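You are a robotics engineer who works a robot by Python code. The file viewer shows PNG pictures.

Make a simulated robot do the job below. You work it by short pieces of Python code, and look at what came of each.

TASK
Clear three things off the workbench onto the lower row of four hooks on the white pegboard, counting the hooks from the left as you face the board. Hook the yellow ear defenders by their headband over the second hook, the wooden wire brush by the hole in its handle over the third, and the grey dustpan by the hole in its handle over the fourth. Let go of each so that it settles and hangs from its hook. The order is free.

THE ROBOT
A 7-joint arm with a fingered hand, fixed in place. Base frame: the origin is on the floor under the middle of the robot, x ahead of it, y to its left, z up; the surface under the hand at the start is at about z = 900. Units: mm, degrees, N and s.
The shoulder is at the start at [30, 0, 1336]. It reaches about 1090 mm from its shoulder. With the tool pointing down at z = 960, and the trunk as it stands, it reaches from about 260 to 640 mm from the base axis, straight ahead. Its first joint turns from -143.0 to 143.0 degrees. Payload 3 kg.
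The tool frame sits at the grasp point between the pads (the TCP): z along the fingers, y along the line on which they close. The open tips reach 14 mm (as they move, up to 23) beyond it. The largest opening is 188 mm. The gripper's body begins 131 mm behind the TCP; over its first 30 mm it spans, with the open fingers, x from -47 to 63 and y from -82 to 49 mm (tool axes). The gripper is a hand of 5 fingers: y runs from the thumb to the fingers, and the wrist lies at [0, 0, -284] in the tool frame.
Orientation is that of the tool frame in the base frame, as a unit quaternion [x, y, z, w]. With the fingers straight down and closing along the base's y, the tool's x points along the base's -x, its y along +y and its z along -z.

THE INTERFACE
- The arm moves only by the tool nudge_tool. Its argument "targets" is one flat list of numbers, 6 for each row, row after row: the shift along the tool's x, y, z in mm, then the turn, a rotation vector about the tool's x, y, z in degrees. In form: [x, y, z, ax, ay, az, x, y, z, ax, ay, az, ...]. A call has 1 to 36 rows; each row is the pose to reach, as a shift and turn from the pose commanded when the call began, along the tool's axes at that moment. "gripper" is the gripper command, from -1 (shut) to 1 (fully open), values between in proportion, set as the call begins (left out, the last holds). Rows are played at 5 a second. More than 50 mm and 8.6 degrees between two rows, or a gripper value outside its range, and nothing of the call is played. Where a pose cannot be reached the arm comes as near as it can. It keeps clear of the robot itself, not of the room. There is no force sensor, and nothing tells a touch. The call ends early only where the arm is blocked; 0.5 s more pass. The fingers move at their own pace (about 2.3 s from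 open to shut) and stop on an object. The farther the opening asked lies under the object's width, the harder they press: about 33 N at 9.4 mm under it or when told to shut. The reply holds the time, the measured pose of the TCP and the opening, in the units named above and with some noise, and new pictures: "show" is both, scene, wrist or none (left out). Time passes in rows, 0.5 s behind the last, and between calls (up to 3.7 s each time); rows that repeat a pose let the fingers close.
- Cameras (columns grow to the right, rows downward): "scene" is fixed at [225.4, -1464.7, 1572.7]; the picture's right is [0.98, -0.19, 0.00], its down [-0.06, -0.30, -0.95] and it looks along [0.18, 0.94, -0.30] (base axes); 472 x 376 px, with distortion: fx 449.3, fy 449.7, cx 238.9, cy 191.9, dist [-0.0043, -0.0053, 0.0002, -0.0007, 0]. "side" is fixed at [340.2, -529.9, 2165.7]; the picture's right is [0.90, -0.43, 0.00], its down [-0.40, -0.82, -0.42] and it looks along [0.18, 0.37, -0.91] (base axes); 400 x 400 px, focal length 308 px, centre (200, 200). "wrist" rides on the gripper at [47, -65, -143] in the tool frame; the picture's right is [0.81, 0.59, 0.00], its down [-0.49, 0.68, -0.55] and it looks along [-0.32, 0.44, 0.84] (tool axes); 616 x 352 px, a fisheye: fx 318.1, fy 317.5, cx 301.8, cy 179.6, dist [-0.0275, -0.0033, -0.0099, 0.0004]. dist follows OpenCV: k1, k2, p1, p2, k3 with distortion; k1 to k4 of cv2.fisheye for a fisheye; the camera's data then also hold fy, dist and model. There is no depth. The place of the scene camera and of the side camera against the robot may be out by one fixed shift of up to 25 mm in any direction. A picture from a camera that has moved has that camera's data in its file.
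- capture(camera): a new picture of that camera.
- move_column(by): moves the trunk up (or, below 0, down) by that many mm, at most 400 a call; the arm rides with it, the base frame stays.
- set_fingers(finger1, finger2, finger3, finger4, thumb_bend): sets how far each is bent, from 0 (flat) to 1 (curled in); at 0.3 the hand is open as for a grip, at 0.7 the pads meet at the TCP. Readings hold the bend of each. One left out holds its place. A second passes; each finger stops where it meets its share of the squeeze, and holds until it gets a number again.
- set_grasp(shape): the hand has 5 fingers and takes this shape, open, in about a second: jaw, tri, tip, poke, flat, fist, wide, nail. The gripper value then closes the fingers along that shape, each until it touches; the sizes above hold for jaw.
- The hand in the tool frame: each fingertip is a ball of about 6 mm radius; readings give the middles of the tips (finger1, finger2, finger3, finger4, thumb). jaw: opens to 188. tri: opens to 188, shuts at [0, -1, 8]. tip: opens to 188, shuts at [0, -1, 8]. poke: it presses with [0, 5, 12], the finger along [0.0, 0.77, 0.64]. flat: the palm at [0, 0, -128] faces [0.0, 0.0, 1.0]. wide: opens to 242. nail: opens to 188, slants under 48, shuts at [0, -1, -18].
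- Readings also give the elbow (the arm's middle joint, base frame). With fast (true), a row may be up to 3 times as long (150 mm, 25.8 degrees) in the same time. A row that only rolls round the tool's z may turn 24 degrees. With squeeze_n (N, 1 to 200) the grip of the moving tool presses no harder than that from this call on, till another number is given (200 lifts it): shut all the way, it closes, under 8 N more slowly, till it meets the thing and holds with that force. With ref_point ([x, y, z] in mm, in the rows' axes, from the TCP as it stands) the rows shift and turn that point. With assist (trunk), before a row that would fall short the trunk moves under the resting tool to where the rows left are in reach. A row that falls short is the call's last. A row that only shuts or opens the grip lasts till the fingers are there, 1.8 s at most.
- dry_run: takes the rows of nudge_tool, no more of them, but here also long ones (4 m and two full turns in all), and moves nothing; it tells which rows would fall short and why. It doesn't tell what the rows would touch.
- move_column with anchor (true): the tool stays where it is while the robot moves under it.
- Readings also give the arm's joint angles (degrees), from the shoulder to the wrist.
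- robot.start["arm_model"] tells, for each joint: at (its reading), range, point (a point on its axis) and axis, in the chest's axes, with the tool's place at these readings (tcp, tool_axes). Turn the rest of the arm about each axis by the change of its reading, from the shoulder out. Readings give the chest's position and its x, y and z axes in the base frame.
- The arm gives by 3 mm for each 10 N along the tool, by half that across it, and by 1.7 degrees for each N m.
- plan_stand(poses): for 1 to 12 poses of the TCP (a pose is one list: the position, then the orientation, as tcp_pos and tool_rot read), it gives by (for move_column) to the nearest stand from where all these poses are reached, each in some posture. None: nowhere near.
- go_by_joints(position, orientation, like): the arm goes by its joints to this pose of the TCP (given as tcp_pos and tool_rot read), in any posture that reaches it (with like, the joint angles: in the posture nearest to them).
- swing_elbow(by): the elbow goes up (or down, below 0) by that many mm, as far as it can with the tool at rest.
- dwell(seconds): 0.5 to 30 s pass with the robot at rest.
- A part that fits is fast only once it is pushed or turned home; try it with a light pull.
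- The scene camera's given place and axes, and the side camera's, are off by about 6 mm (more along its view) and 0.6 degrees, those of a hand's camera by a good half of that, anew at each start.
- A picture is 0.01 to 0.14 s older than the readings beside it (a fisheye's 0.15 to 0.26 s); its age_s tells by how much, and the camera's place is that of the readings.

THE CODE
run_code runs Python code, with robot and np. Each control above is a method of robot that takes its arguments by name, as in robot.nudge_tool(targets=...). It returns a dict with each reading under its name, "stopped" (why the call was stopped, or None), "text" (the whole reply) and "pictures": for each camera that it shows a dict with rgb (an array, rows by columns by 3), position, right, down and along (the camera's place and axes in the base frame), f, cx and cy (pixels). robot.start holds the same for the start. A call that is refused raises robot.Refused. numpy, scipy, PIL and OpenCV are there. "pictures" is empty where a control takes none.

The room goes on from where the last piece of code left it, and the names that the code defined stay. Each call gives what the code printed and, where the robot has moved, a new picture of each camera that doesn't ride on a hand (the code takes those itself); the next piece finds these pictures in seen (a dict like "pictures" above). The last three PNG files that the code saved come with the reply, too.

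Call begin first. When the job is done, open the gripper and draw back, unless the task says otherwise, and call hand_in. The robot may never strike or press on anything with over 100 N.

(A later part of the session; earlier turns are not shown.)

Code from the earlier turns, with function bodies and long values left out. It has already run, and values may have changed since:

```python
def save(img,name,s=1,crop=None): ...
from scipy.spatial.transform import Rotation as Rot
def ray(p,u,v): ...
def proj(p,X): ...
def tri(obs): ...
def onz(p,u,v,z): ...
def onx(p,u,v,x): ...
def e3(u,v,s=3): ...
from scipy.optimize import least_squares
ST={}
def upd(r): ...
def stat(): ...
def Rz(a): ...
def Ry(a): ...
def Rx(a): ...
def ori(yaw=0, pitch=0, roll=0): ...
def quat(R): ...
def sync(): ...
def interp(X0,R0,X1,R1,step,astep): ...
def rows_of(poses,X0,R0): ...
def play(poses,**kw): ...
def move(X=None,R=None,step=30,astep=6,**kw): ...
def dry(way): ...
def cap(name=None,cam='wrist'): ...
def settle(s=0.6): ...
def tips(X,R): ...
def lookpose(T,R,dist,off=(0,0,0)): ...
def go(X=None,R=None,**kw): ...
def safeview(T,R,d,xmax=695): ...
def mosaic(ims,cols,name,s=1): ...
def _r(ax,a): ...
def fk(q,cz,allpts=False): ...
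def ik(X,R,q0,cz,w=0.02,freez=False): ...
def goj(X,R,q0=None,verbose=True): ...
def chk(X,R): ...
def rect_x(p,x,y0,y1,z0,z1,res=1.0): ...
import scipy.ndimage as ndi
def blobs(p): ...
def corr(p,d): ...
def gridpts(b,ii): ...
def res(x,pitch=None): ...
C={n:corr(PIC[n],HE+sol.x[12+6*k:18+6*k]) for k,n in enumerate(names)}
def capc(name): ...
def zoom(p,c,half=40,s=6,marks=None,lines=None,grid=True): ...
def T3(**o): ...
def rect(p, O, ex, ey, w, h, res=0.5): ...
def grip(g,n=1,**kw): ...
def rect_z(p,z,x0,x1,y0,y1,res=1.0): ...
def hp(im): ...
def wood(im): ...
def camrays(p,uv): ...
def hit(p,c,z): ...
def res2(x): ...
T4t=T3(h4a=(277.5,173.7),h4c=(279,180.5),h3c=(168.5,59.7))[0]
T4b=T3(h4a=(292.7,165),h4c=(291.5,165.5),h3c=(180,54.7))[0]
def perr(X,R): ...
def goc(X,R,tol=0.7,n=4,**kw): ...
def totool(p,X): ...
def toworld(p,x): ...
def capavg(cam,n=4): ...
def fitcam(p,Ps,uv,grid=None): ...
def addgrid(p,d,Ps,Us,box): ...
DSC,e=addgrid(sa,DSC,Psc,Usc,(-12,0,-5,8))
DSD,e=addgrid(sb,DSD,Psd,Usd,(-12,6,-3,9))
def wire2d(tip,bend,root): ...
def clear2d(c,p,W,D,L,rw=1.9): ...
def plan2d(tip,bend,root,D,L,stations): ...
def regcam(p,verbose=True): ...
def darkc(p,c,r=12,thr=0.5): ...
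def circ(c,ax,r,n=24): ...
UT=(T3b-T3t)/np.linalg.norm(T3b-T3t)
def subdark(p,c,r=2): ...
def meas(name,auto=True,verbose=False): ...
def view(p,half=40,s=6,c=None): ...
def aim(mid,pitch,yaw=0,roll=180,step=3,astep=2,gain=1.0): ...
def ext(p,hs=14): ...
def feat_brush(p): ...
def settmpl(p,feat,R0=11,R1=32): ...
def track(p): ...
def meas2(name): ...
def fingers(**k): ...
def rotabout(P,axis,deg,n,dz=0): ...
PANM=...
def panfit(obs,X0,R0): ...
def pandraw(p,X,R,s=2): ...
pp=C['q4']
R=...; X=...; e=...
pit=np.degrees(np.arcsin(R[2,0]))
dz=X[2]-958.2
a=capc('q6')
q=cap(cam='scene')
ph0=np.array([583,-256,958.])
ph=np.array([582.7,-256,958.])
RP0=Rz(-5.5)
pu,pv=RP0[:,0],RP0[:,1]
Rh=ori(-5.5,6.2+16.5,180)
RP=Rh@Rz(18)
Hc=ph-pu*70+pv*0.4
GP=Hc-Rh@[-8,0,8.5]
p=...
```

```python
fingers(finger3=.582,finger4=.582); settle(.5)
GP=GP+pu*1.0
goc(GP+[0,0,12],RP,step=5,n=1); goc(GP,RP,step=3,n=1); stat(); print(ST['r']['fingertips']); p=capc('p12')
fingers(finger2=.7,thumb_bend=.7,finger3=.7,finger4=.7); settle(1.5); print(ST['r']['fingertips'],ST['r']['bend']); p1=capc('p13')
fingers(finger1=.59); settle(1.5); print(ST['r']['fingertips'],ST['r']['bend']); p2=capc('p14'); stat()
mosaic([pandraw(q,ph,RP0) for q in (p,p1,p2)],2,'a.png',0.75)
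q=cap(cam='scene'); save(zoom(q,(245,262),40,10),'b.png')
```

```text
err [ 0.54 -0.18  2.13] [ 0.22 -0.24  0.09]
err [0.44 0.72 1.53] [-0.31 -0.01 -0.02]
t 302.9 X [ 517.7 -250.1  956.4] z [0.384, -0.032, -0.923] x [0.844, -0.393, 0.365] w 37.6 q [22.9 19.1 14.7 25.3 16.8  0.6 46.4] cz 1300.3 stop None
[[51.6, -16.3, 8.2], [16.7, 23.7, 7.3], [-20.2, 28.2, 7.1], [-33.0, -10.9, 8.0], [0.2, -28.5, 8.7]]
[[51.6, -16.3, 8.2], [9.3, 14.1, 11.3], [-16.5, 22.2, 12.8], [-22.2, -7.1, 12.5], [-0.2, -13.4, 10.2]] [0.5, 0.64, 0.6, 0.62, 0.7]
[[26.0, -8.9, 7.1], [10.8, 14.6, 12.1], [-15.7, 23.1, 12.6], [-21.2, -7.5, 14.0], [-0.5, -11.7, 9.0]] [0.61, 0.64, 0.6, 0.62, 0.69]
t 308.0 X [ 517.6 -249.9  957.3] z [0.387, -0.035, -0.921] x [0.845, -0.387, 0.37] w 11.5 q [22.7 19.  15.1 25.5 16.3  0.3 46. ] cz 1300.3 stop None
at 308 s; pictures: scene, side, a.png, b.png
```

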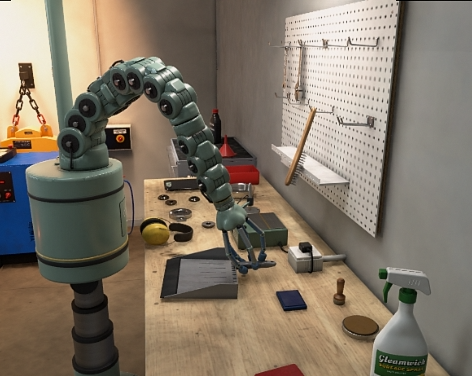

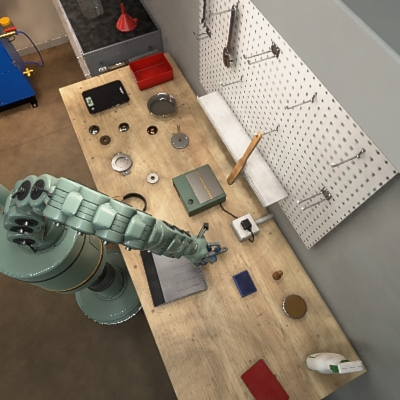

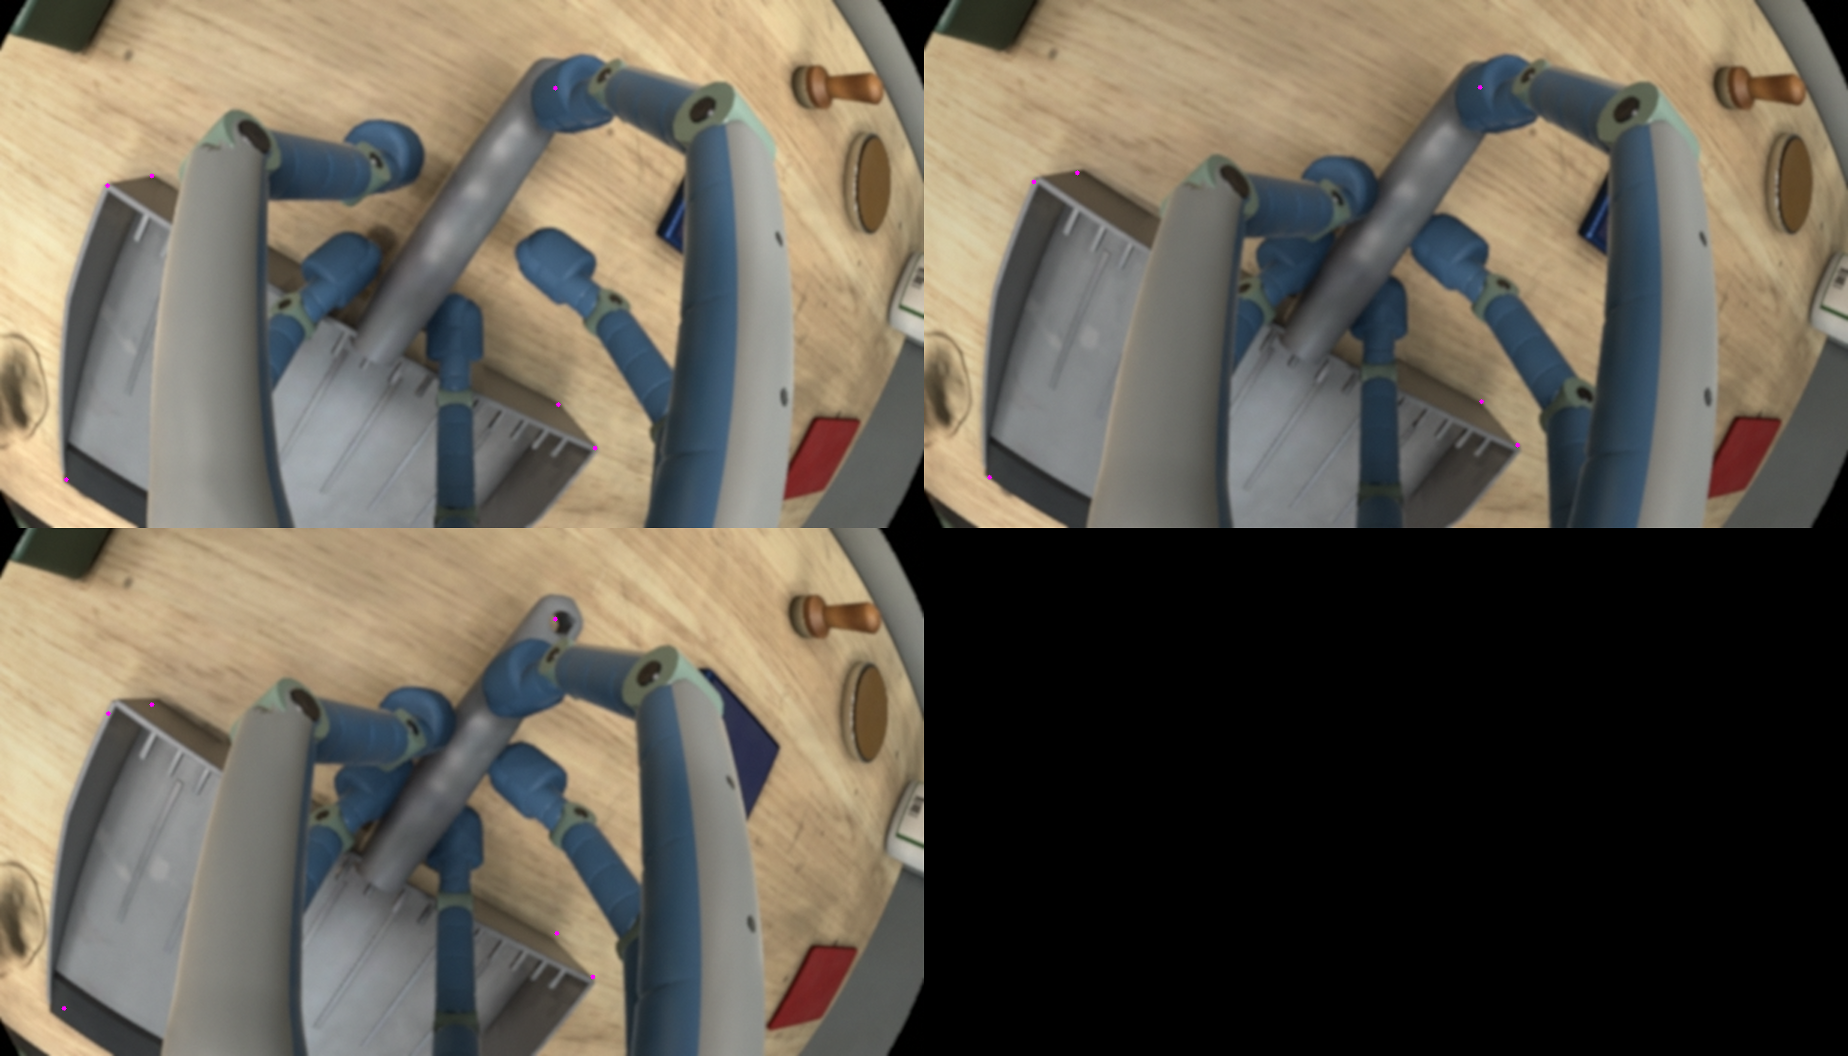

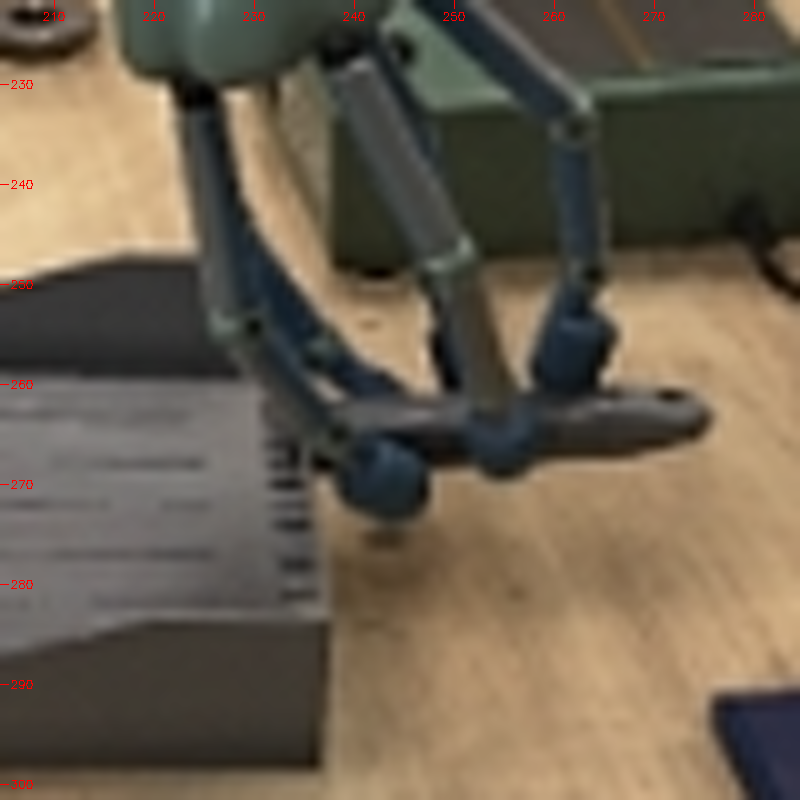

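```python
lipP=ph-pu*324; lipP[2]=900
rotabout(lipP,-pv,22,14,dz=3); stat(); print(ST['r']['fingertips']); a=capc('q7')
go(ST['X']+[0,0,20],None,step=4); stat(); print(ST['r']['fingertips']); c=capc('q8')
go(ST['X']+[0,0,20],None,step=4); settle(2); print(ST['r']['fingertips']); d=capc('q9')
mosaic([zoom(C[n],c,25,7) for n in ('p14','q7','q8','q9') for c in ((372,62),(80,115),(45,315))],3,'a.png')
save(d['rgb'],'b.png',2)
```

```text
t 311.8 X [ 478.1 -246.2 1052.8] z [0.698, -0.071, -0.713] x [0.643, -0.376, 0.667] w 10.3 q [ 44.1  16.2  33.8  34.9 -15.1  -8.4  24.1] cz 1320.8 stop None
[[25.1, -8.1, 6.9], [10.6, 15.5, 12.1], [-17.1, 23.3, 14.1], [-20.2, -6.3, 14.1], [0.2, -11.8, 8.1]]
t 313.8 X [ 478.  -244.4 1071.8] z [0.7, -0.071, -0.711] x [0.642, -0.374, 0.669] w 10.3 q [ 45.2  15.   32.   35.4 -11.9  -8.4  25.1] cz 1320.9 stop None
[[25.1, -8.1, 6.9], [10.6, 15.5, 12.1], [-17.1, 23.3, 14.1], [-20.2, -6.3, 14.1], [0.2, -11.8, 8.1]]
[[25.1, -8.1, 6.9], [10.6, 15.5, 12.1], [-17.1, 23.3, 14.1], [-20.2, -6.3, 14.1], [0.2, -11.8, 8.1]]
at 318 s; pictures: scene, side, a.png, b.png
```

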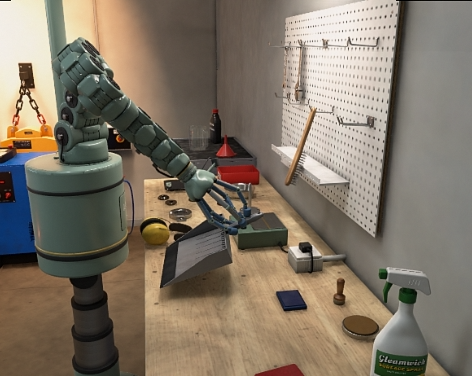

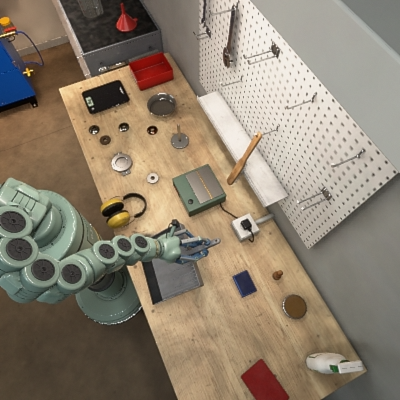

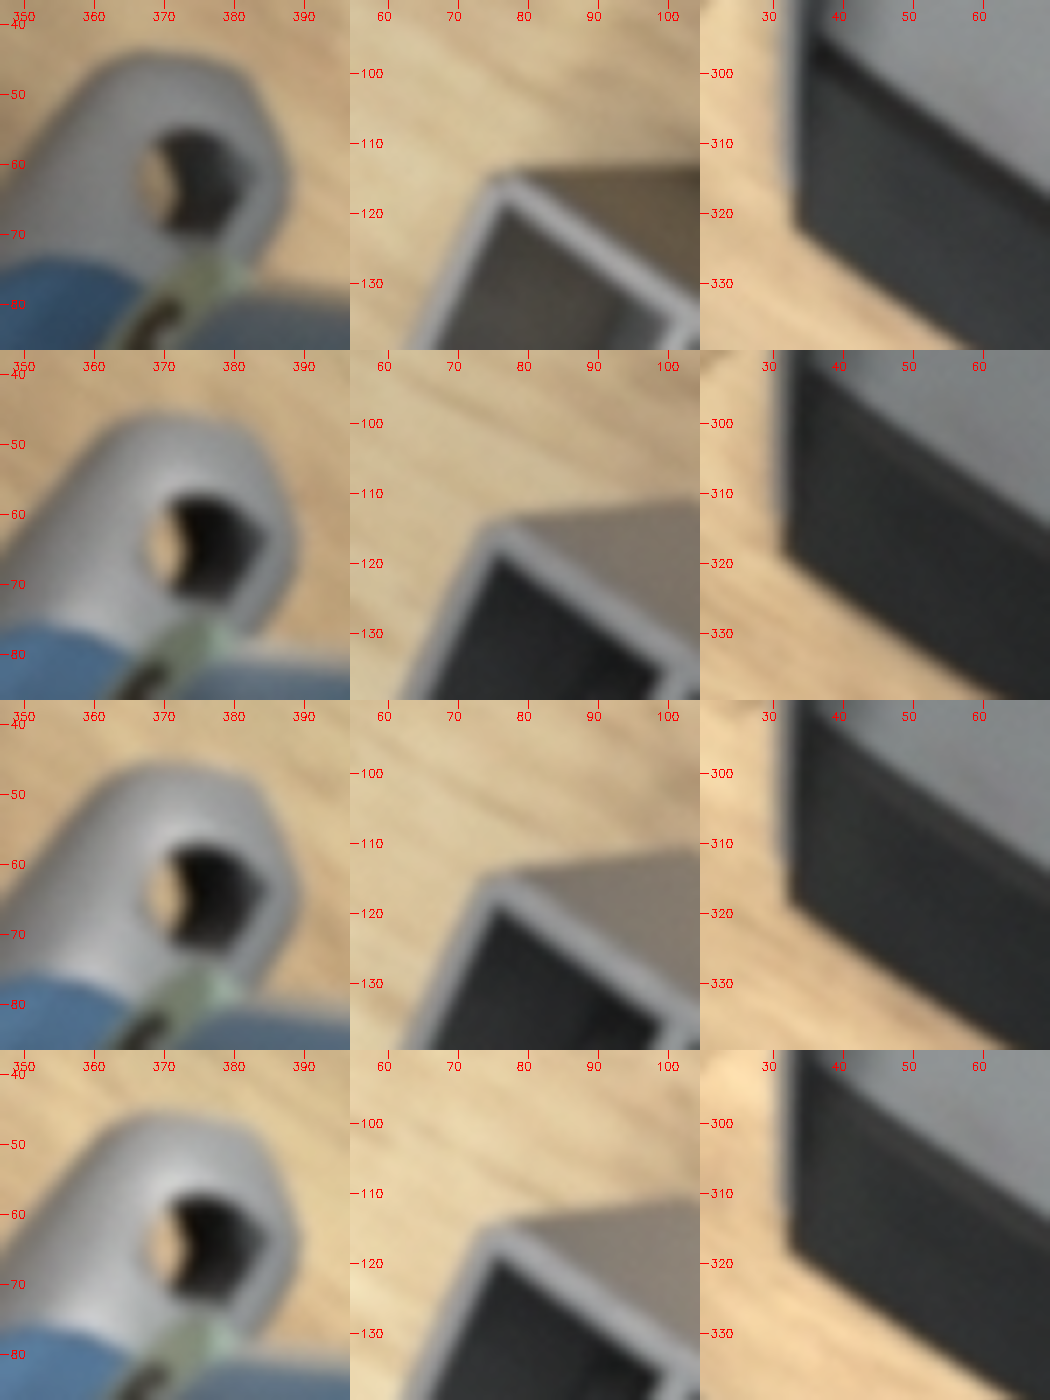

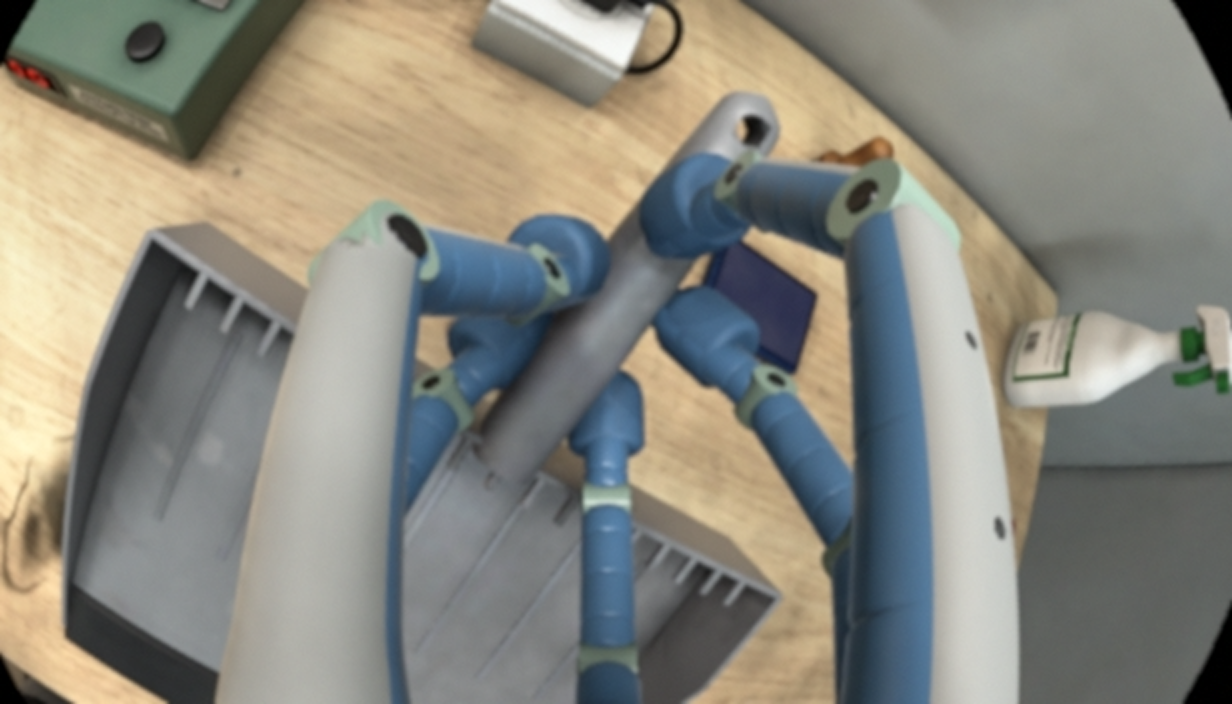

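```python
p=C['q9']; pp=C['p13']
obs=[(p,'hole',(375.3,64.8)),(p,'BLt',(74.7,115)),(p,'BLb',(103.5,111.5)),(p,'BRt',(389.5,298.5)),(p,'FL',(32.7,318.5))]
X,R,e=panfit(obs,toworld(p,totool(pp,ph)),p['R']@pp['R'].T@RP0); print(X,e)
print('before',totool(pp,ph),'now',totool(p,X),np.degrees(Rot.from_matrix((p['R']@pp['R'].T@RP0).T@R).as_rotvec()))
PT=(totool(p,X),p['R'].T@R)   # pan in the tool frame
save(pandraw(p,X,R),'a.png'); sa=corr(capavg('scene',2),DSC); save(pandraw(sa,X,R,4)[700:1300,500:1200],'b.png')
def panR(pitch,swing=0,yaw=0): return Rz(yaw)@Rx(swing)@Ry(-pitch)
def pantool(mid,Rp):
    Rt=Rp@PT[1].T; return np.array(mid)-Rt@(PT[0]+PT[1]@[0,0,-4]),Rt
for cz in (1150,1200,1250,1300,1350):
    q=[35,15,0,10,0,20,40]
    for pit,sw,c in [(33,0,(680,1400)),(33,0,(722,1420)),(33,0,(736,1396)),(58,-3,(744,1383)),(79,-7,(765,1381))]:
        Xt,Rt=pantool([c[0],-349,c[1]],panR(pit,sw)); q,e=ik(Xt,Rt,q,cz); print(cz,pit,q,round(e,1))
print(panR(79,-7)@[-185,121,-50])
```

```text
[ 540.24 -258.13 1112.14] [-0.11  0.21  0.89 -0.27 -1.65 -0.16  0.89 -0.    0.26 -0.37]
before [ 58.23 -17.72  24.74] now [ 58.41 -10.72  30.03] [ 1.88  2.51 -2.19]
1150 33 [34.45  9.36  8.94 12.6  27.73 20.03 51.1 ] 0.0
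1150 33 [36.13 12.65  5.26  7.71 31.3  22.62 59.08] 0.0
1150 33 [36.64 12.92  4.47  8.8  33.38 21.05 56.78] 0.0
1150 58 [14.47 10.29 26.38 16.92 57.27 10.75 -7.23] 0.0
1150 79 [  9.98  17.58  28.25  14.86  96.81  19.82 -41.69] 0.0
1200 33 [33.5   8.81 10.86 15.84 28.42 16.69 43.61] 0.0
1200 33 [34.45 11.44  6.87 11.98 32.31 18.76 50.47] 0.0
1200 33 [35.17 12.06  5.88 12.62 35.68 17.54 47.8 ] 0.0
1200 58 [ 14.71  11.28  28.57  18.11  65.58  10.89 -21.05] 0.0
1200 79 [ 12.72  19.59  26.87  15.79 102.66  21.76 -47.34] 0.0
1250 33 [32.25  8.81 13.4  18.29 29.27 13.82 35.84] 0.0
1250 33 [32.77 11.08  8.87 14.99 34.11 15.67 42.01] 0.0
1250 33 [33.54 11.95  7.74 15.36 38.79 14.72 38.55] 0.0
1250 58 [ 16.34  12.9   29.18  19.19  75.42  11.9  -33.93] 0.0
1250 79 [ 16.01  21.87  24.36  16.41 108.89  23.79 -51.67] 0.0
1300 33 [30.33  9.22 16.87 20.04 29.47 11.31 27.87] 0.0
1300 33 [30.49 11.26 11.69 17.16 35.89 13.08 33.21] 0.0
1300 33 [31.26 12.33 10.4  17.31 42.13 12.39 28.64] 0.0
1300 58 [ 17.84  14.94  29.04  19.89  83.66  13.51 -43.77] 0.0
1300 79 [ 18.71  24.38  21.64  16.4  114.78  25.69 -54.34] 0.0
1350 33 [27.53  9.94 21.44 21.09 28.37  9.22 20.07] 0.0
1350 33 [27.3  11.82 15.62 18.57 37.   10.92 24.16] 0.0
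1350 33 [28.04 13.1  14.13 18.55 45.12 10.54 18.2 ] 0.0
1350 58 [ 17.49  17.25  29.47  19.86  88.45  15.35 -49.67] 0.0
1350 79 [ 20.02  27.15  19.49  15.6  120.13  27.25 -55.18] 0.0
[  13.78   96.8  -204.46]
at 318 s; pictures: a.png, b.png
```

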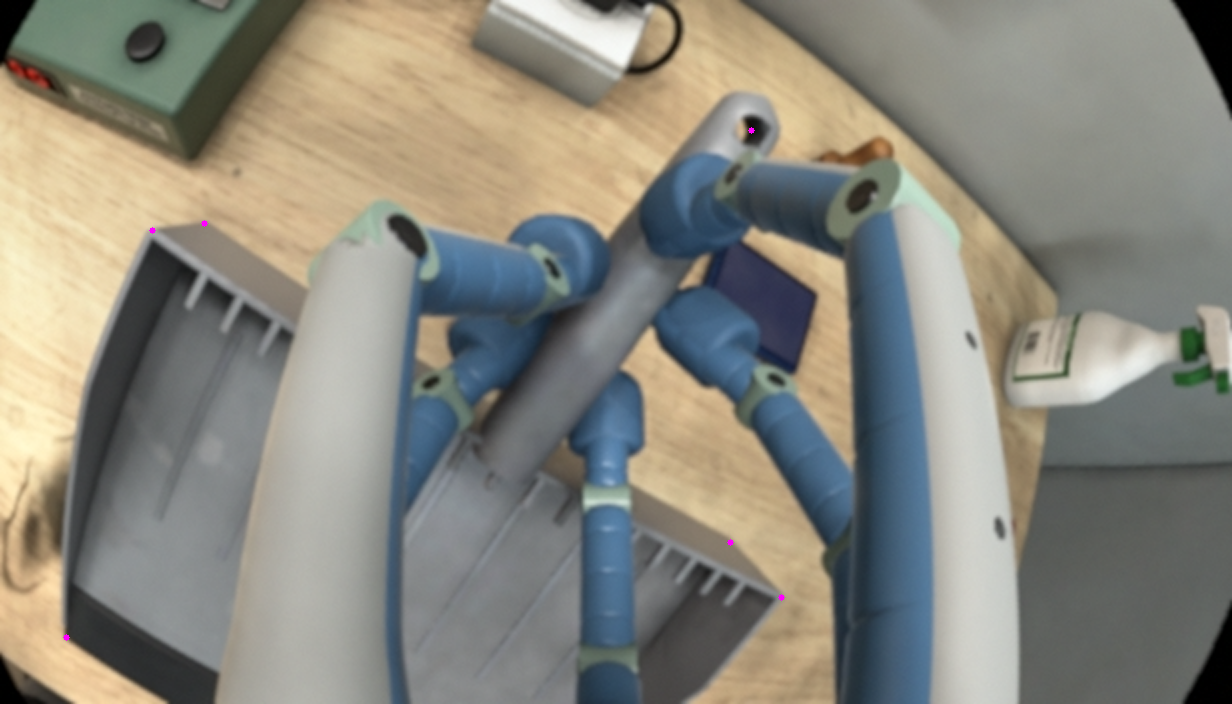

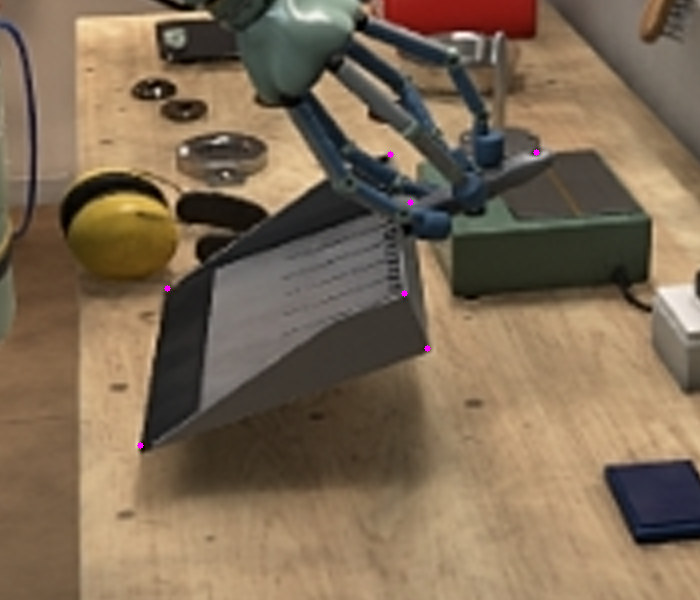

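```python
way=[pantool([590,-310,1250],panR(26,0,-3)),pantool([670,-349,1420],panR(33))]
sync(); dry(way)
for Xt,Rt in way:
    ok=go(Xt,Rt,step=15,astep=3); stat()
    if not ok: break
r=upd(robot.move_column(by=1200-ST['cz'],anchor=True)); sync(); settle(); stat(); print(ST['r']['fingertips'])
p=regcam(capc('k0')); save(p['rgb'],'a.png',2)
sa=corr(capavg('scene'),DSC); sb=corr(capavg('side'),DSD); Hw=toworld(p,PT[0])
mosaic([zoom(p,(375,65),20,14,marks=[Hw]),zoom(sa,proj(sa,Hw)[0],14,20,marks=[Hw]),zoom(sb,proj(sb,Hw)[0],14,20,marks=[Hw])],3,'b.png')
```

```text
every row is in reach
fingertips at the last pose, as now bent (base frame): [[631.0, -343.0, 1408.0], [624.0, -363.0, 1389.0], [611.0, -363.0, 1363.0], [613.0, -333.0, 1368.0], [619.0, -334.0, 1388.0]]
t 320.9 X [ 527.  -299.4 1227.9] z [0.776, -0.053, -0.629] x [0.591, -0.288, 0.753] w 9.6 q [39.2  8.3 28.1 30.1 -4.1  0.9 32.9] cz 1320.9 stop None
t 324.5 X [ 611.  -346.4 1389.2] z [0.845, -0.012, -0.534] x [0.513, -0.26, 0.818] w 8.8 q [21.   8.  25.3 18.7  5.7 11.6 39.2] cz 1320.9 stop None
t 327.7 X [ 611.8 -347.  1388.6] z [0.845, -0.012, -0.534] x [0.513, -0.26, 0.818] w 8.9 q [20.3  8.  18.7 12.9  8.6 18.8 52. ] cz 1196.9 stop None
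[[24.2, -8.0, 6.1], [12.5, 16.1, 12.3], [-17.1, 23.3, 14.1], [-19.7, -6.7, 11.3], [0.1, -9.6, 7.8]]
reg 34 [-0.41 -0.15  1.75  0.   -0.03 -0.05] med px 0.25
at 328 s; pictures: scene, side, a.png, b.png
```

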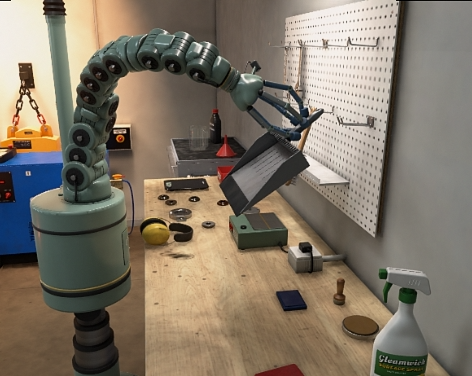

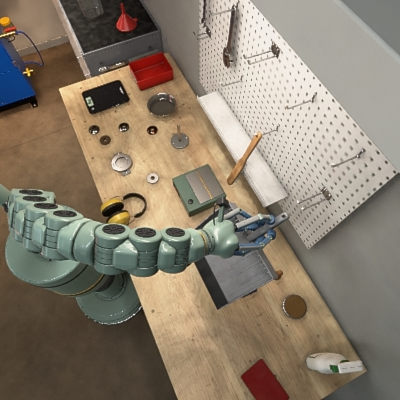

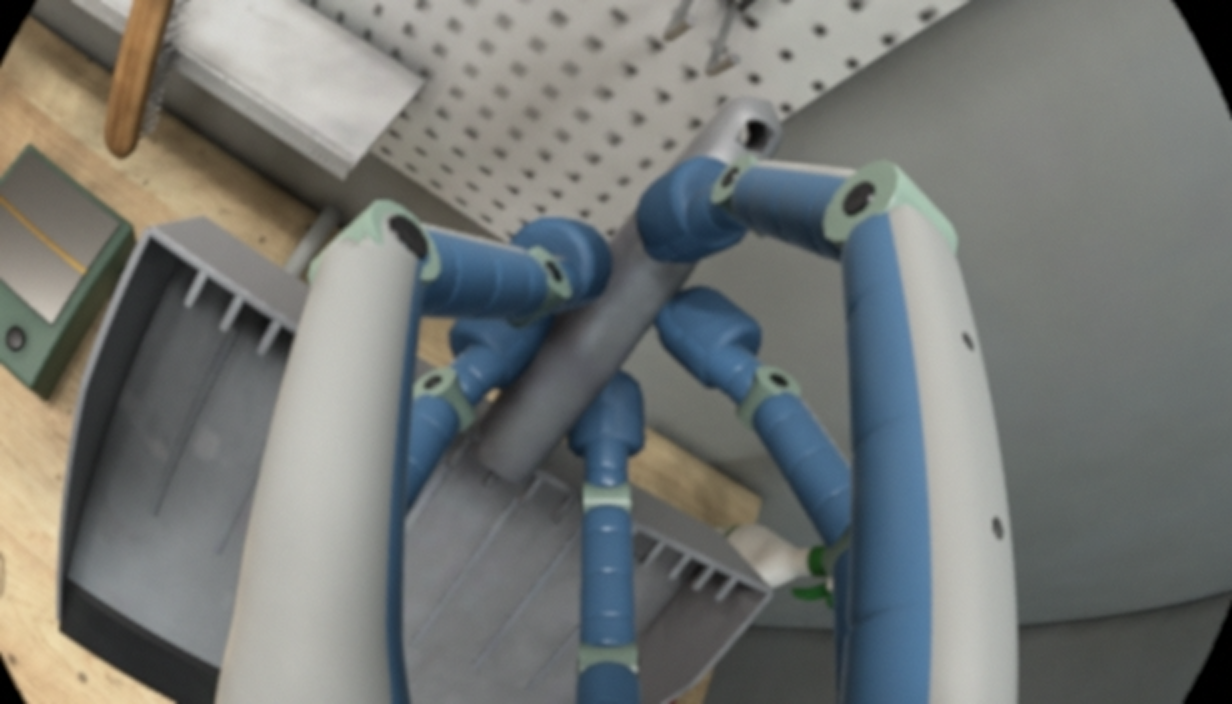

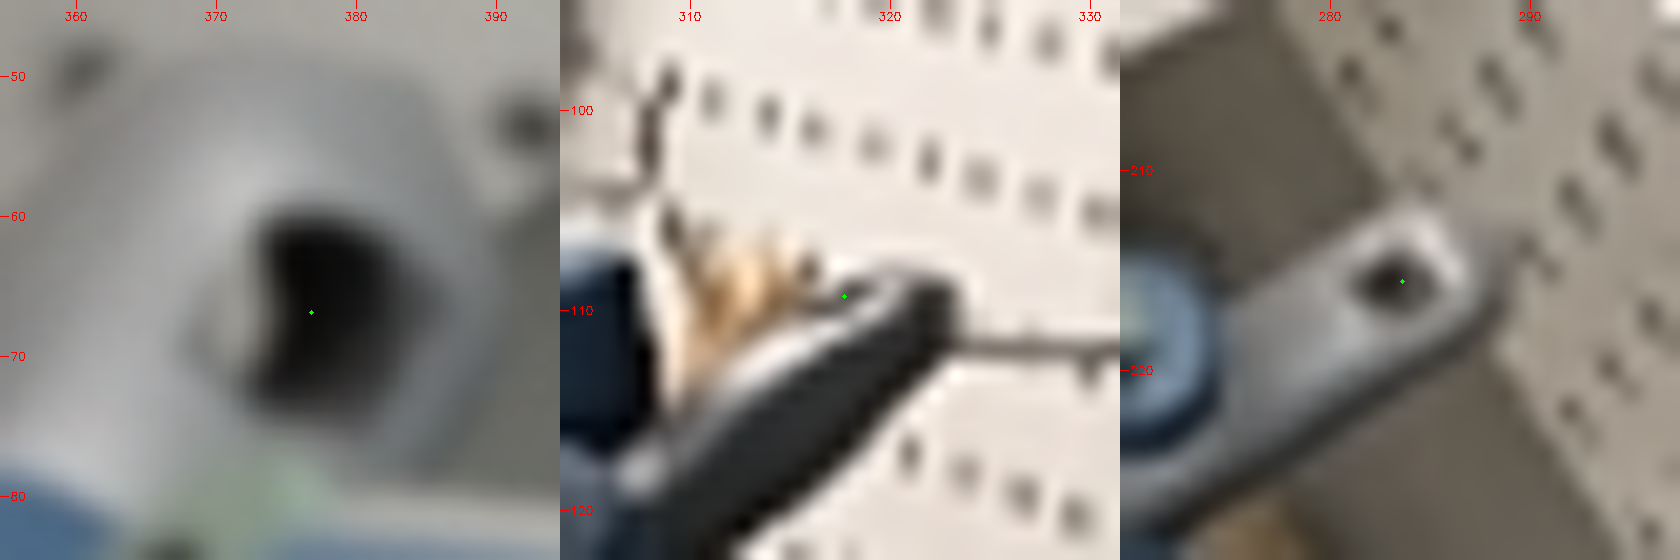

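```python
cs=subdark(sb,(283.2,215.7)); X,e=tri([(p,376.7,67),(sb,*cs)]); print(cs,X,e,np.linalg.norm(X-p['position']),np.linalg.norm(Hw-p['position']))
dist=(np.linalg.norm(X-p['position'])+np.linalg.norm(Hw-p['position']))/2
Xp,Rp,e=panfit([(p,'hole',(376.7,67)),(p,'BLt',(73.7,114.5)),(p,'BLb',(101.5,108.5)),(p,'BRt',(386,295.5)),(p,'FL',(30,315))],Hw,p['R']@PT[1]); print(Xp,e,Rot.from_matrix(Rp).as_euler('ZXY',degrees=True))
U4=(T4b-T4t)/np.linalg.norm(T4b-T4t); Y4=(T4t[1]+T4b[1])/2
U4=np.array([UT[0],0,UT[2]]); T4b2=np.array([T4b[0]+.3,Y4,T4b[2]]); T4t2=T4b2-U4*20.5; T4r=np.array([823,Y4,1377.4])
print(T4t2,T4b2)
OBJ={'dist':dist,'uv':np.array([376.7,67.]),'L':8.,'r':4.5,'wire':np.array([T4t2,T4b2,T4r]),'Rt':p['R'].T@Rp}
def gray(p): return p['rgb'].astype(np.float32).mean(2)
def setncc(p,c,h=8):
    yy,xx=np.mgrid[-h:h+1,-h:h+1]; pts=np.stack([yy.ravel(),xx.ravel()]).astype(float)
    t=ndi.map_coordinates(gray(p),pts+np.array(c)[::-1,None],order=1); return pts,(t-t.mean())/t.std()
def ncc(p,tm,c):
    pts,t=tm; G=gray(p)
    def f(c):
        w=ndi.map_coordinates(G,pts+np.array(c)[::-1,None],order=1); return (w-w.mean())/(w.std()+1e-6)-t
    b=min((np.mean(f(np.array(c)+[i,j])**2),i,j) for i in range(-6,7) for j in range(-6,7))
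    s=least_squares(f,np.array(c)+b[1:],diff_step=1e-4); return s.x,1-np.mean(s.fun**2)/2
OFF=np.array([2.,0]); TMH=setncc(p,OBJ['uv']+OFF,7)
FE={k:[setncc(p,c),np.array(c,float),np.array(c,float)] for k,c in {'toothL':(97,148),'toothR':(362,294),'rub':(41,293)}.items()}
def measp(name,auto=True):
    p=regcam(capc(name),False); C[name]=p; sc_=0
    if auto:
        c,sc_=ncc(p,TMH,OBJ['uv']+OFF)
        if sc_>0.8: OBJ['uv']=c-OFF
    sh={}
    for k,v in FE.items():
        c,s_=ncc(p,v[0],v[1]); v[1]=c if s_>.6 else v[1]; sh[k]=np.round(v[1]-v[2],1).tolist()
    o,d=ray(p,*OBJ['uv']); top=o+d*OBJ['dist']; Rp=p['R']@OBJ['Rt']; a=-Rp[:,2]
    p['top']=top;p['a']=a;p['mid']=top+a*OBJ['L']/2; p['mid_t']=totool(p,p['mid']); p['Rp']=Rp
    t=OBJ['wire'][0]-top
    print(name,'uv',OBJ['uv'],'%.2f'%sc_,'mid',p['mid'],'ypr',Rot.from_matrix(Rp).as_euler('ZXY',degrees=True),'tip',np.array([t@Rp[:,0],t@Rp[:,1],t@a]),sh)
    OBJ['last']=p; return p
def aimp(mid,Rp,step=3,astep=2,gain=1.0):
    p=OBJ['last']; R=Rp@OBJ['Rt'].T; m=p['mid_t']
    sync(); R0=ST['R']; M0=ST['X']+R0@m; M1=M0+gain*(np.array(mid)-M0)
    ok=play([(M-Rk@m,Rk) for M,Rk in interp(M0,R0,M1,R,step,astep)]); settle(0.5); return ok
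p=measp('k1'); ims=[]
for k,(s,st) in enumerate(((24,10),(14,4),(9,3),(9,3))):
    tgt=T4t2-U4*s
    if k==3 and np.linalg.norm(tgt-p['mid'])<1: break
    aimp(tgt,panR(32),step=st); p=measp('k%d'%(2+k)); print('   err',tgt-p['mid'],ST['q']); ims.append(view(p,c=OBJ['uv']+[-10,-10]))
print(ST['r']['fingertips'])
mosaic(ims,2,'a.png',1.3); sa,sb,ii=ext(p); mosaic(ii,2,'b.png')
```

```text
[283.2  215.88] [ 667.59 -352.27 1422.89] [0.47 0.47] 177.8442254492588 178.90534125891375
[ 668.87 -352.37 1422.41] [ 0.02  0.05  0.82 -0.62 -1.42  0.08 -0.14  0.32  0.83  0.1 ] [  0.83   2.05 -33.66]
[ 733.18 -349.   1399.94] [ 743.1 -349.  1382. ]
k1 uv [376.71  67.  ] 1.00 mid [ 670.47 -351.95 1419.5 ] ypr [  0.83   2.05 -33.66] tip [41.35  1.35 55.11] {'toothL': [0.0, -0.0], 'toothR': [0.0, 0.0], 'rub': [0.1, 0.0]}
k2 uv [376.99  67.18] 0.99 mid [ 719.9  -349.09 1420.7 ] ypr [  0.     0.01 -32.58] tip [ 0.02  0.08 28.64] {'toothL': [0.3, -0.6], 'toothR': [-0.4, -0.2], 'rub': [0.1, -1.0]}
   err [1.67 0.09 0.25] [17.5 10.9 15.8  9.7 11.1 19.7 56.2]
k3 uv [376.93  67.24] 0.99 mid [ 726.72 -348.43 1412.05] ypr [  0.15  -0.07 -31.6 ] tip [-0.84 -0.57 17.7 ] {'toothL': [0.4, -0.7], 'toothR': [-0.5, -0.2], 'rub': [-0.0, -1.3]}
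   err [-0.31 -0.57  0.14] [17.3 11.4 15.5  9.4 11.2 19.8 56.7]
k4 uv [376.97  67.29] 0.99 mid [ 729.28 -349.61 1407.47] ypr [  0.01  -0.03 -31.9 ] tip [-0.66  0.62 12.45] {'toothL': [0.4, -0.6], 'toothR': [-0.6, -0.2], 'rub': [0.0, -1.3]}
   err [-0.45  0.62  0.35] [17.1 11.5 15.7  9.6 11.4 19.5 56. ]
[[24.5, -7.5, 6.0], [12.5, 16.1, 12.3], [-17.1, 23.3, 14.1], [-19.7, -6.7, 11.3], [0.1, -9.6, 7.8]]
at 333 s; pictures: scene, side, a.png, b.png
```

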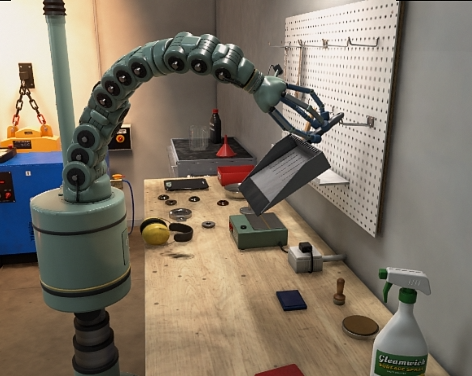

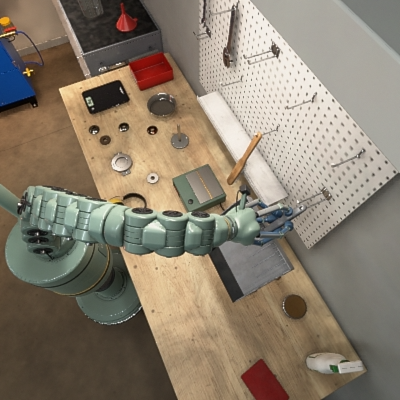

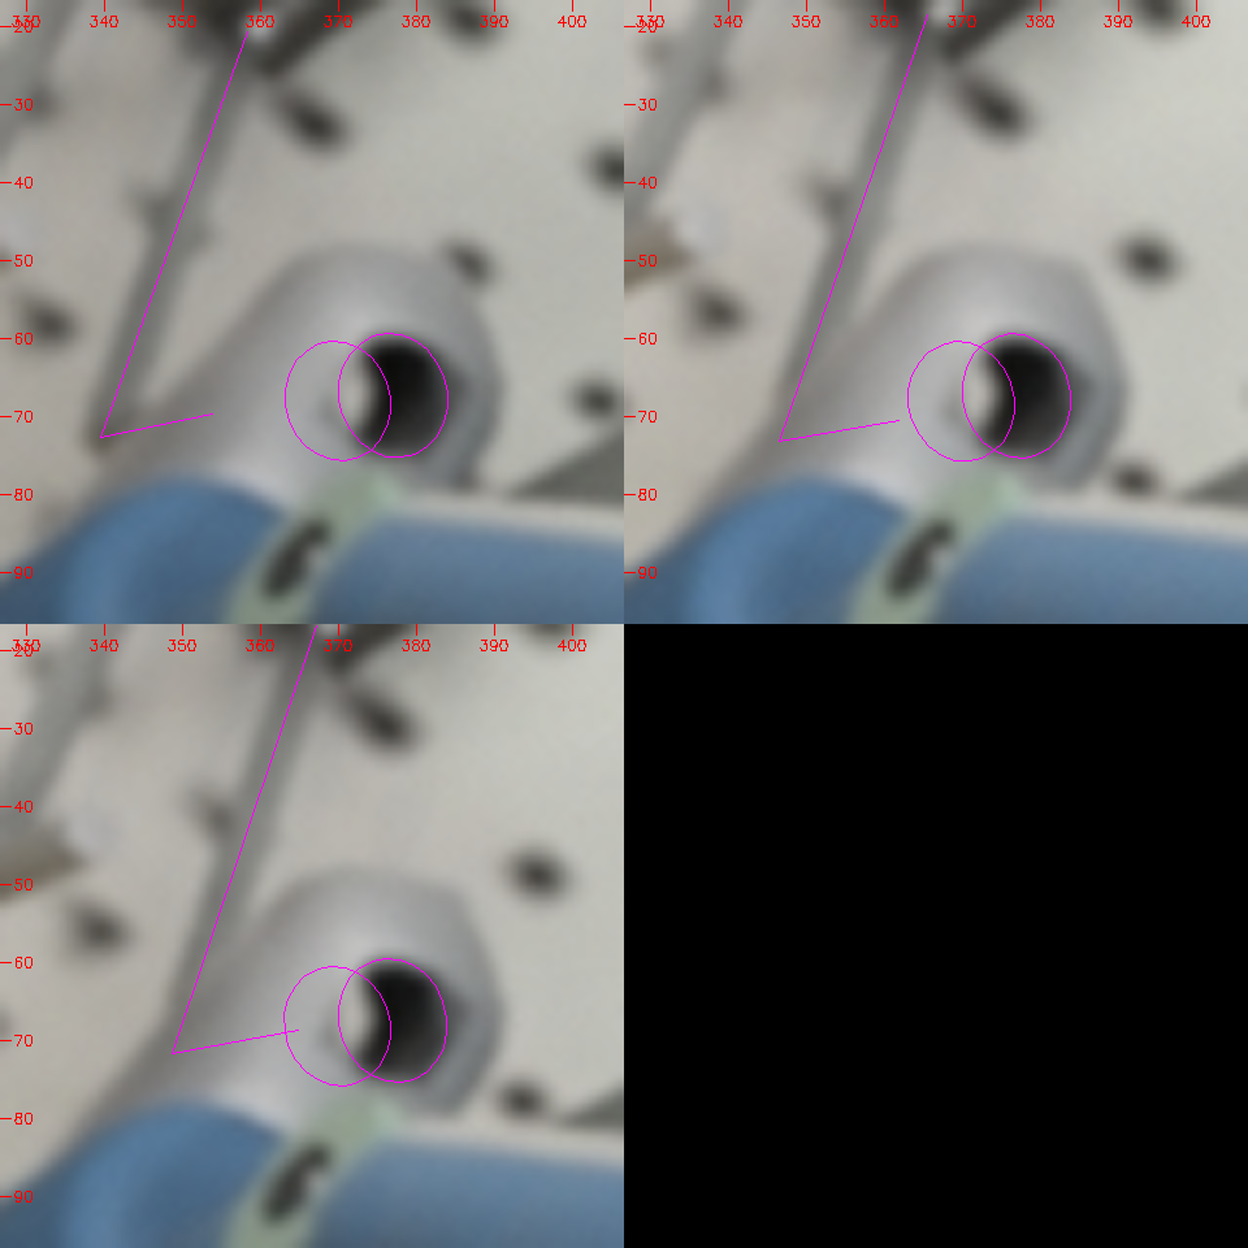

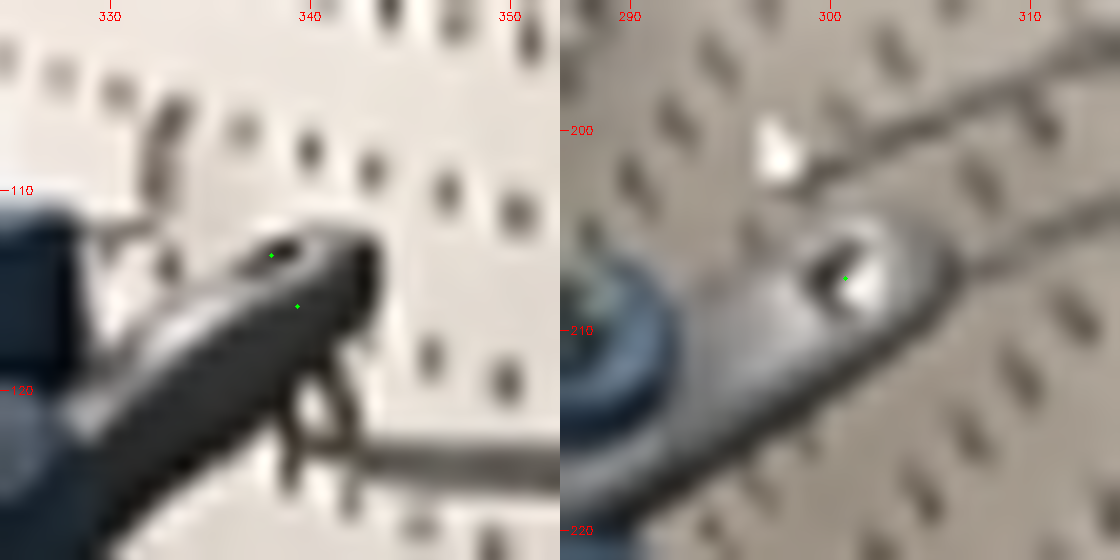

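```python
OBJ['L']=11.; Y4=-349.5; OBJ['wire'][:,1]=Y4; T4t2[1]=T4b2[1]=T4r[1]=Y4
PL=plan2d(T4t2,T4b2,T4r,9,11,[(-23,32),(-18,33),(-12,34),(-7,39),(-4,45),(-2,51),(0,58),(2,64),(4,69),(7,74),(12,78)])
p=measp('l0'); ims=[]
for k,(s,pp,c,_) in enumerate(PL[:4]):
    tgt=np.array([c[0],Y4,c[1]]); aimp(tgt,panR(pp),step=1.5,astep=1.5,gain=0.95); r0=FE['rub'][1].copy(); p=measp('l%d'%(k+1),auto=False); print('   s',s,'err',tgt-p['mid']); ims.append(view(p,half=30,s=8,c=OBJ['uv']+[-3,-3]))
    if np.linalg.norm(FE['rub'][1]-r0)>2.5: break
print(ST['r']['fingertips'])
mosaic(ims,2,'a.png',1.3); sa,sb,ii=ext(p); mosaic(ii,2,'b.png')
```

```text
l0 uv [376.97  67.29] 0.99 mid [ 730.08 -349.61 1406.19] ypr [  0.01  -0.03 -31.9 ] tip [-0.67  0.12 12.45] {'toothL': [0.4, -0.6], 'toothR': [-0.6, -0.2], 'rub': [0.0, -1.3]}
l1 uv [376.97  67.29] 0.00 mid [ 731.73 -348.08 1401.56] ypr [  0.01  -0.03 -31.9 ] tip [ 0.38 -1.42  7.64] {'toothL': [0.5, -0.8], 'toothR': [-0.6, -0.1], 'rub': [0.1, -1.7]}
   s -23 err [ 0.07 -1.42  0.46]
l2 uv [376.97  67.29] 0.00 mid [ 735.04 -350.86 1398.65] ypr [ -0.2   -0.08 -33.07] tip [-0.85  1.36  3.4 ] {'toothL': [0.4, -0.6], 'toothR': [-0.7, -0.5], 'rub': [0.1, -1.6]}
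   s -18 err [-0.73  1.36 -0.95]
l3 uv [376.97  67.29] 0.00 mid [ 736.35 -349.13 1392.5 ] ypr [  0.05   0.45 -34.06] tip [ 1.54 -0.31 -2.45] {'toothL': [0.3, -1.8], 'toothR': [-1.5, -0.7], 'rub': [-1.6, -2.1]}
   s -12 err [ 0.94 -0.37  0.01]
l4 uv [376.97  67.29] 0.00 mid [ 738.42 -350.1  1390.03] ypr [  0.03  -0.34 -39.01] tip [ 2.17  0.54 -5.5 ] {'toothL': [-0.5, 0.9], 'toothR': [-1.1, -1.7], 'rub': [-0.7, 0.4]}
   s -7 err [ 1.29  0.6  -1.91]
[[23.2, -7.4, 6.3], [11.7, 17.5, 13.1], [-17.1, 23.3, 14.1], [-19.7, -7.2, 11.6], [0.1, -9.6, 7.8]]
at 340 s; pictures: scene, side, a.png, b.png
```

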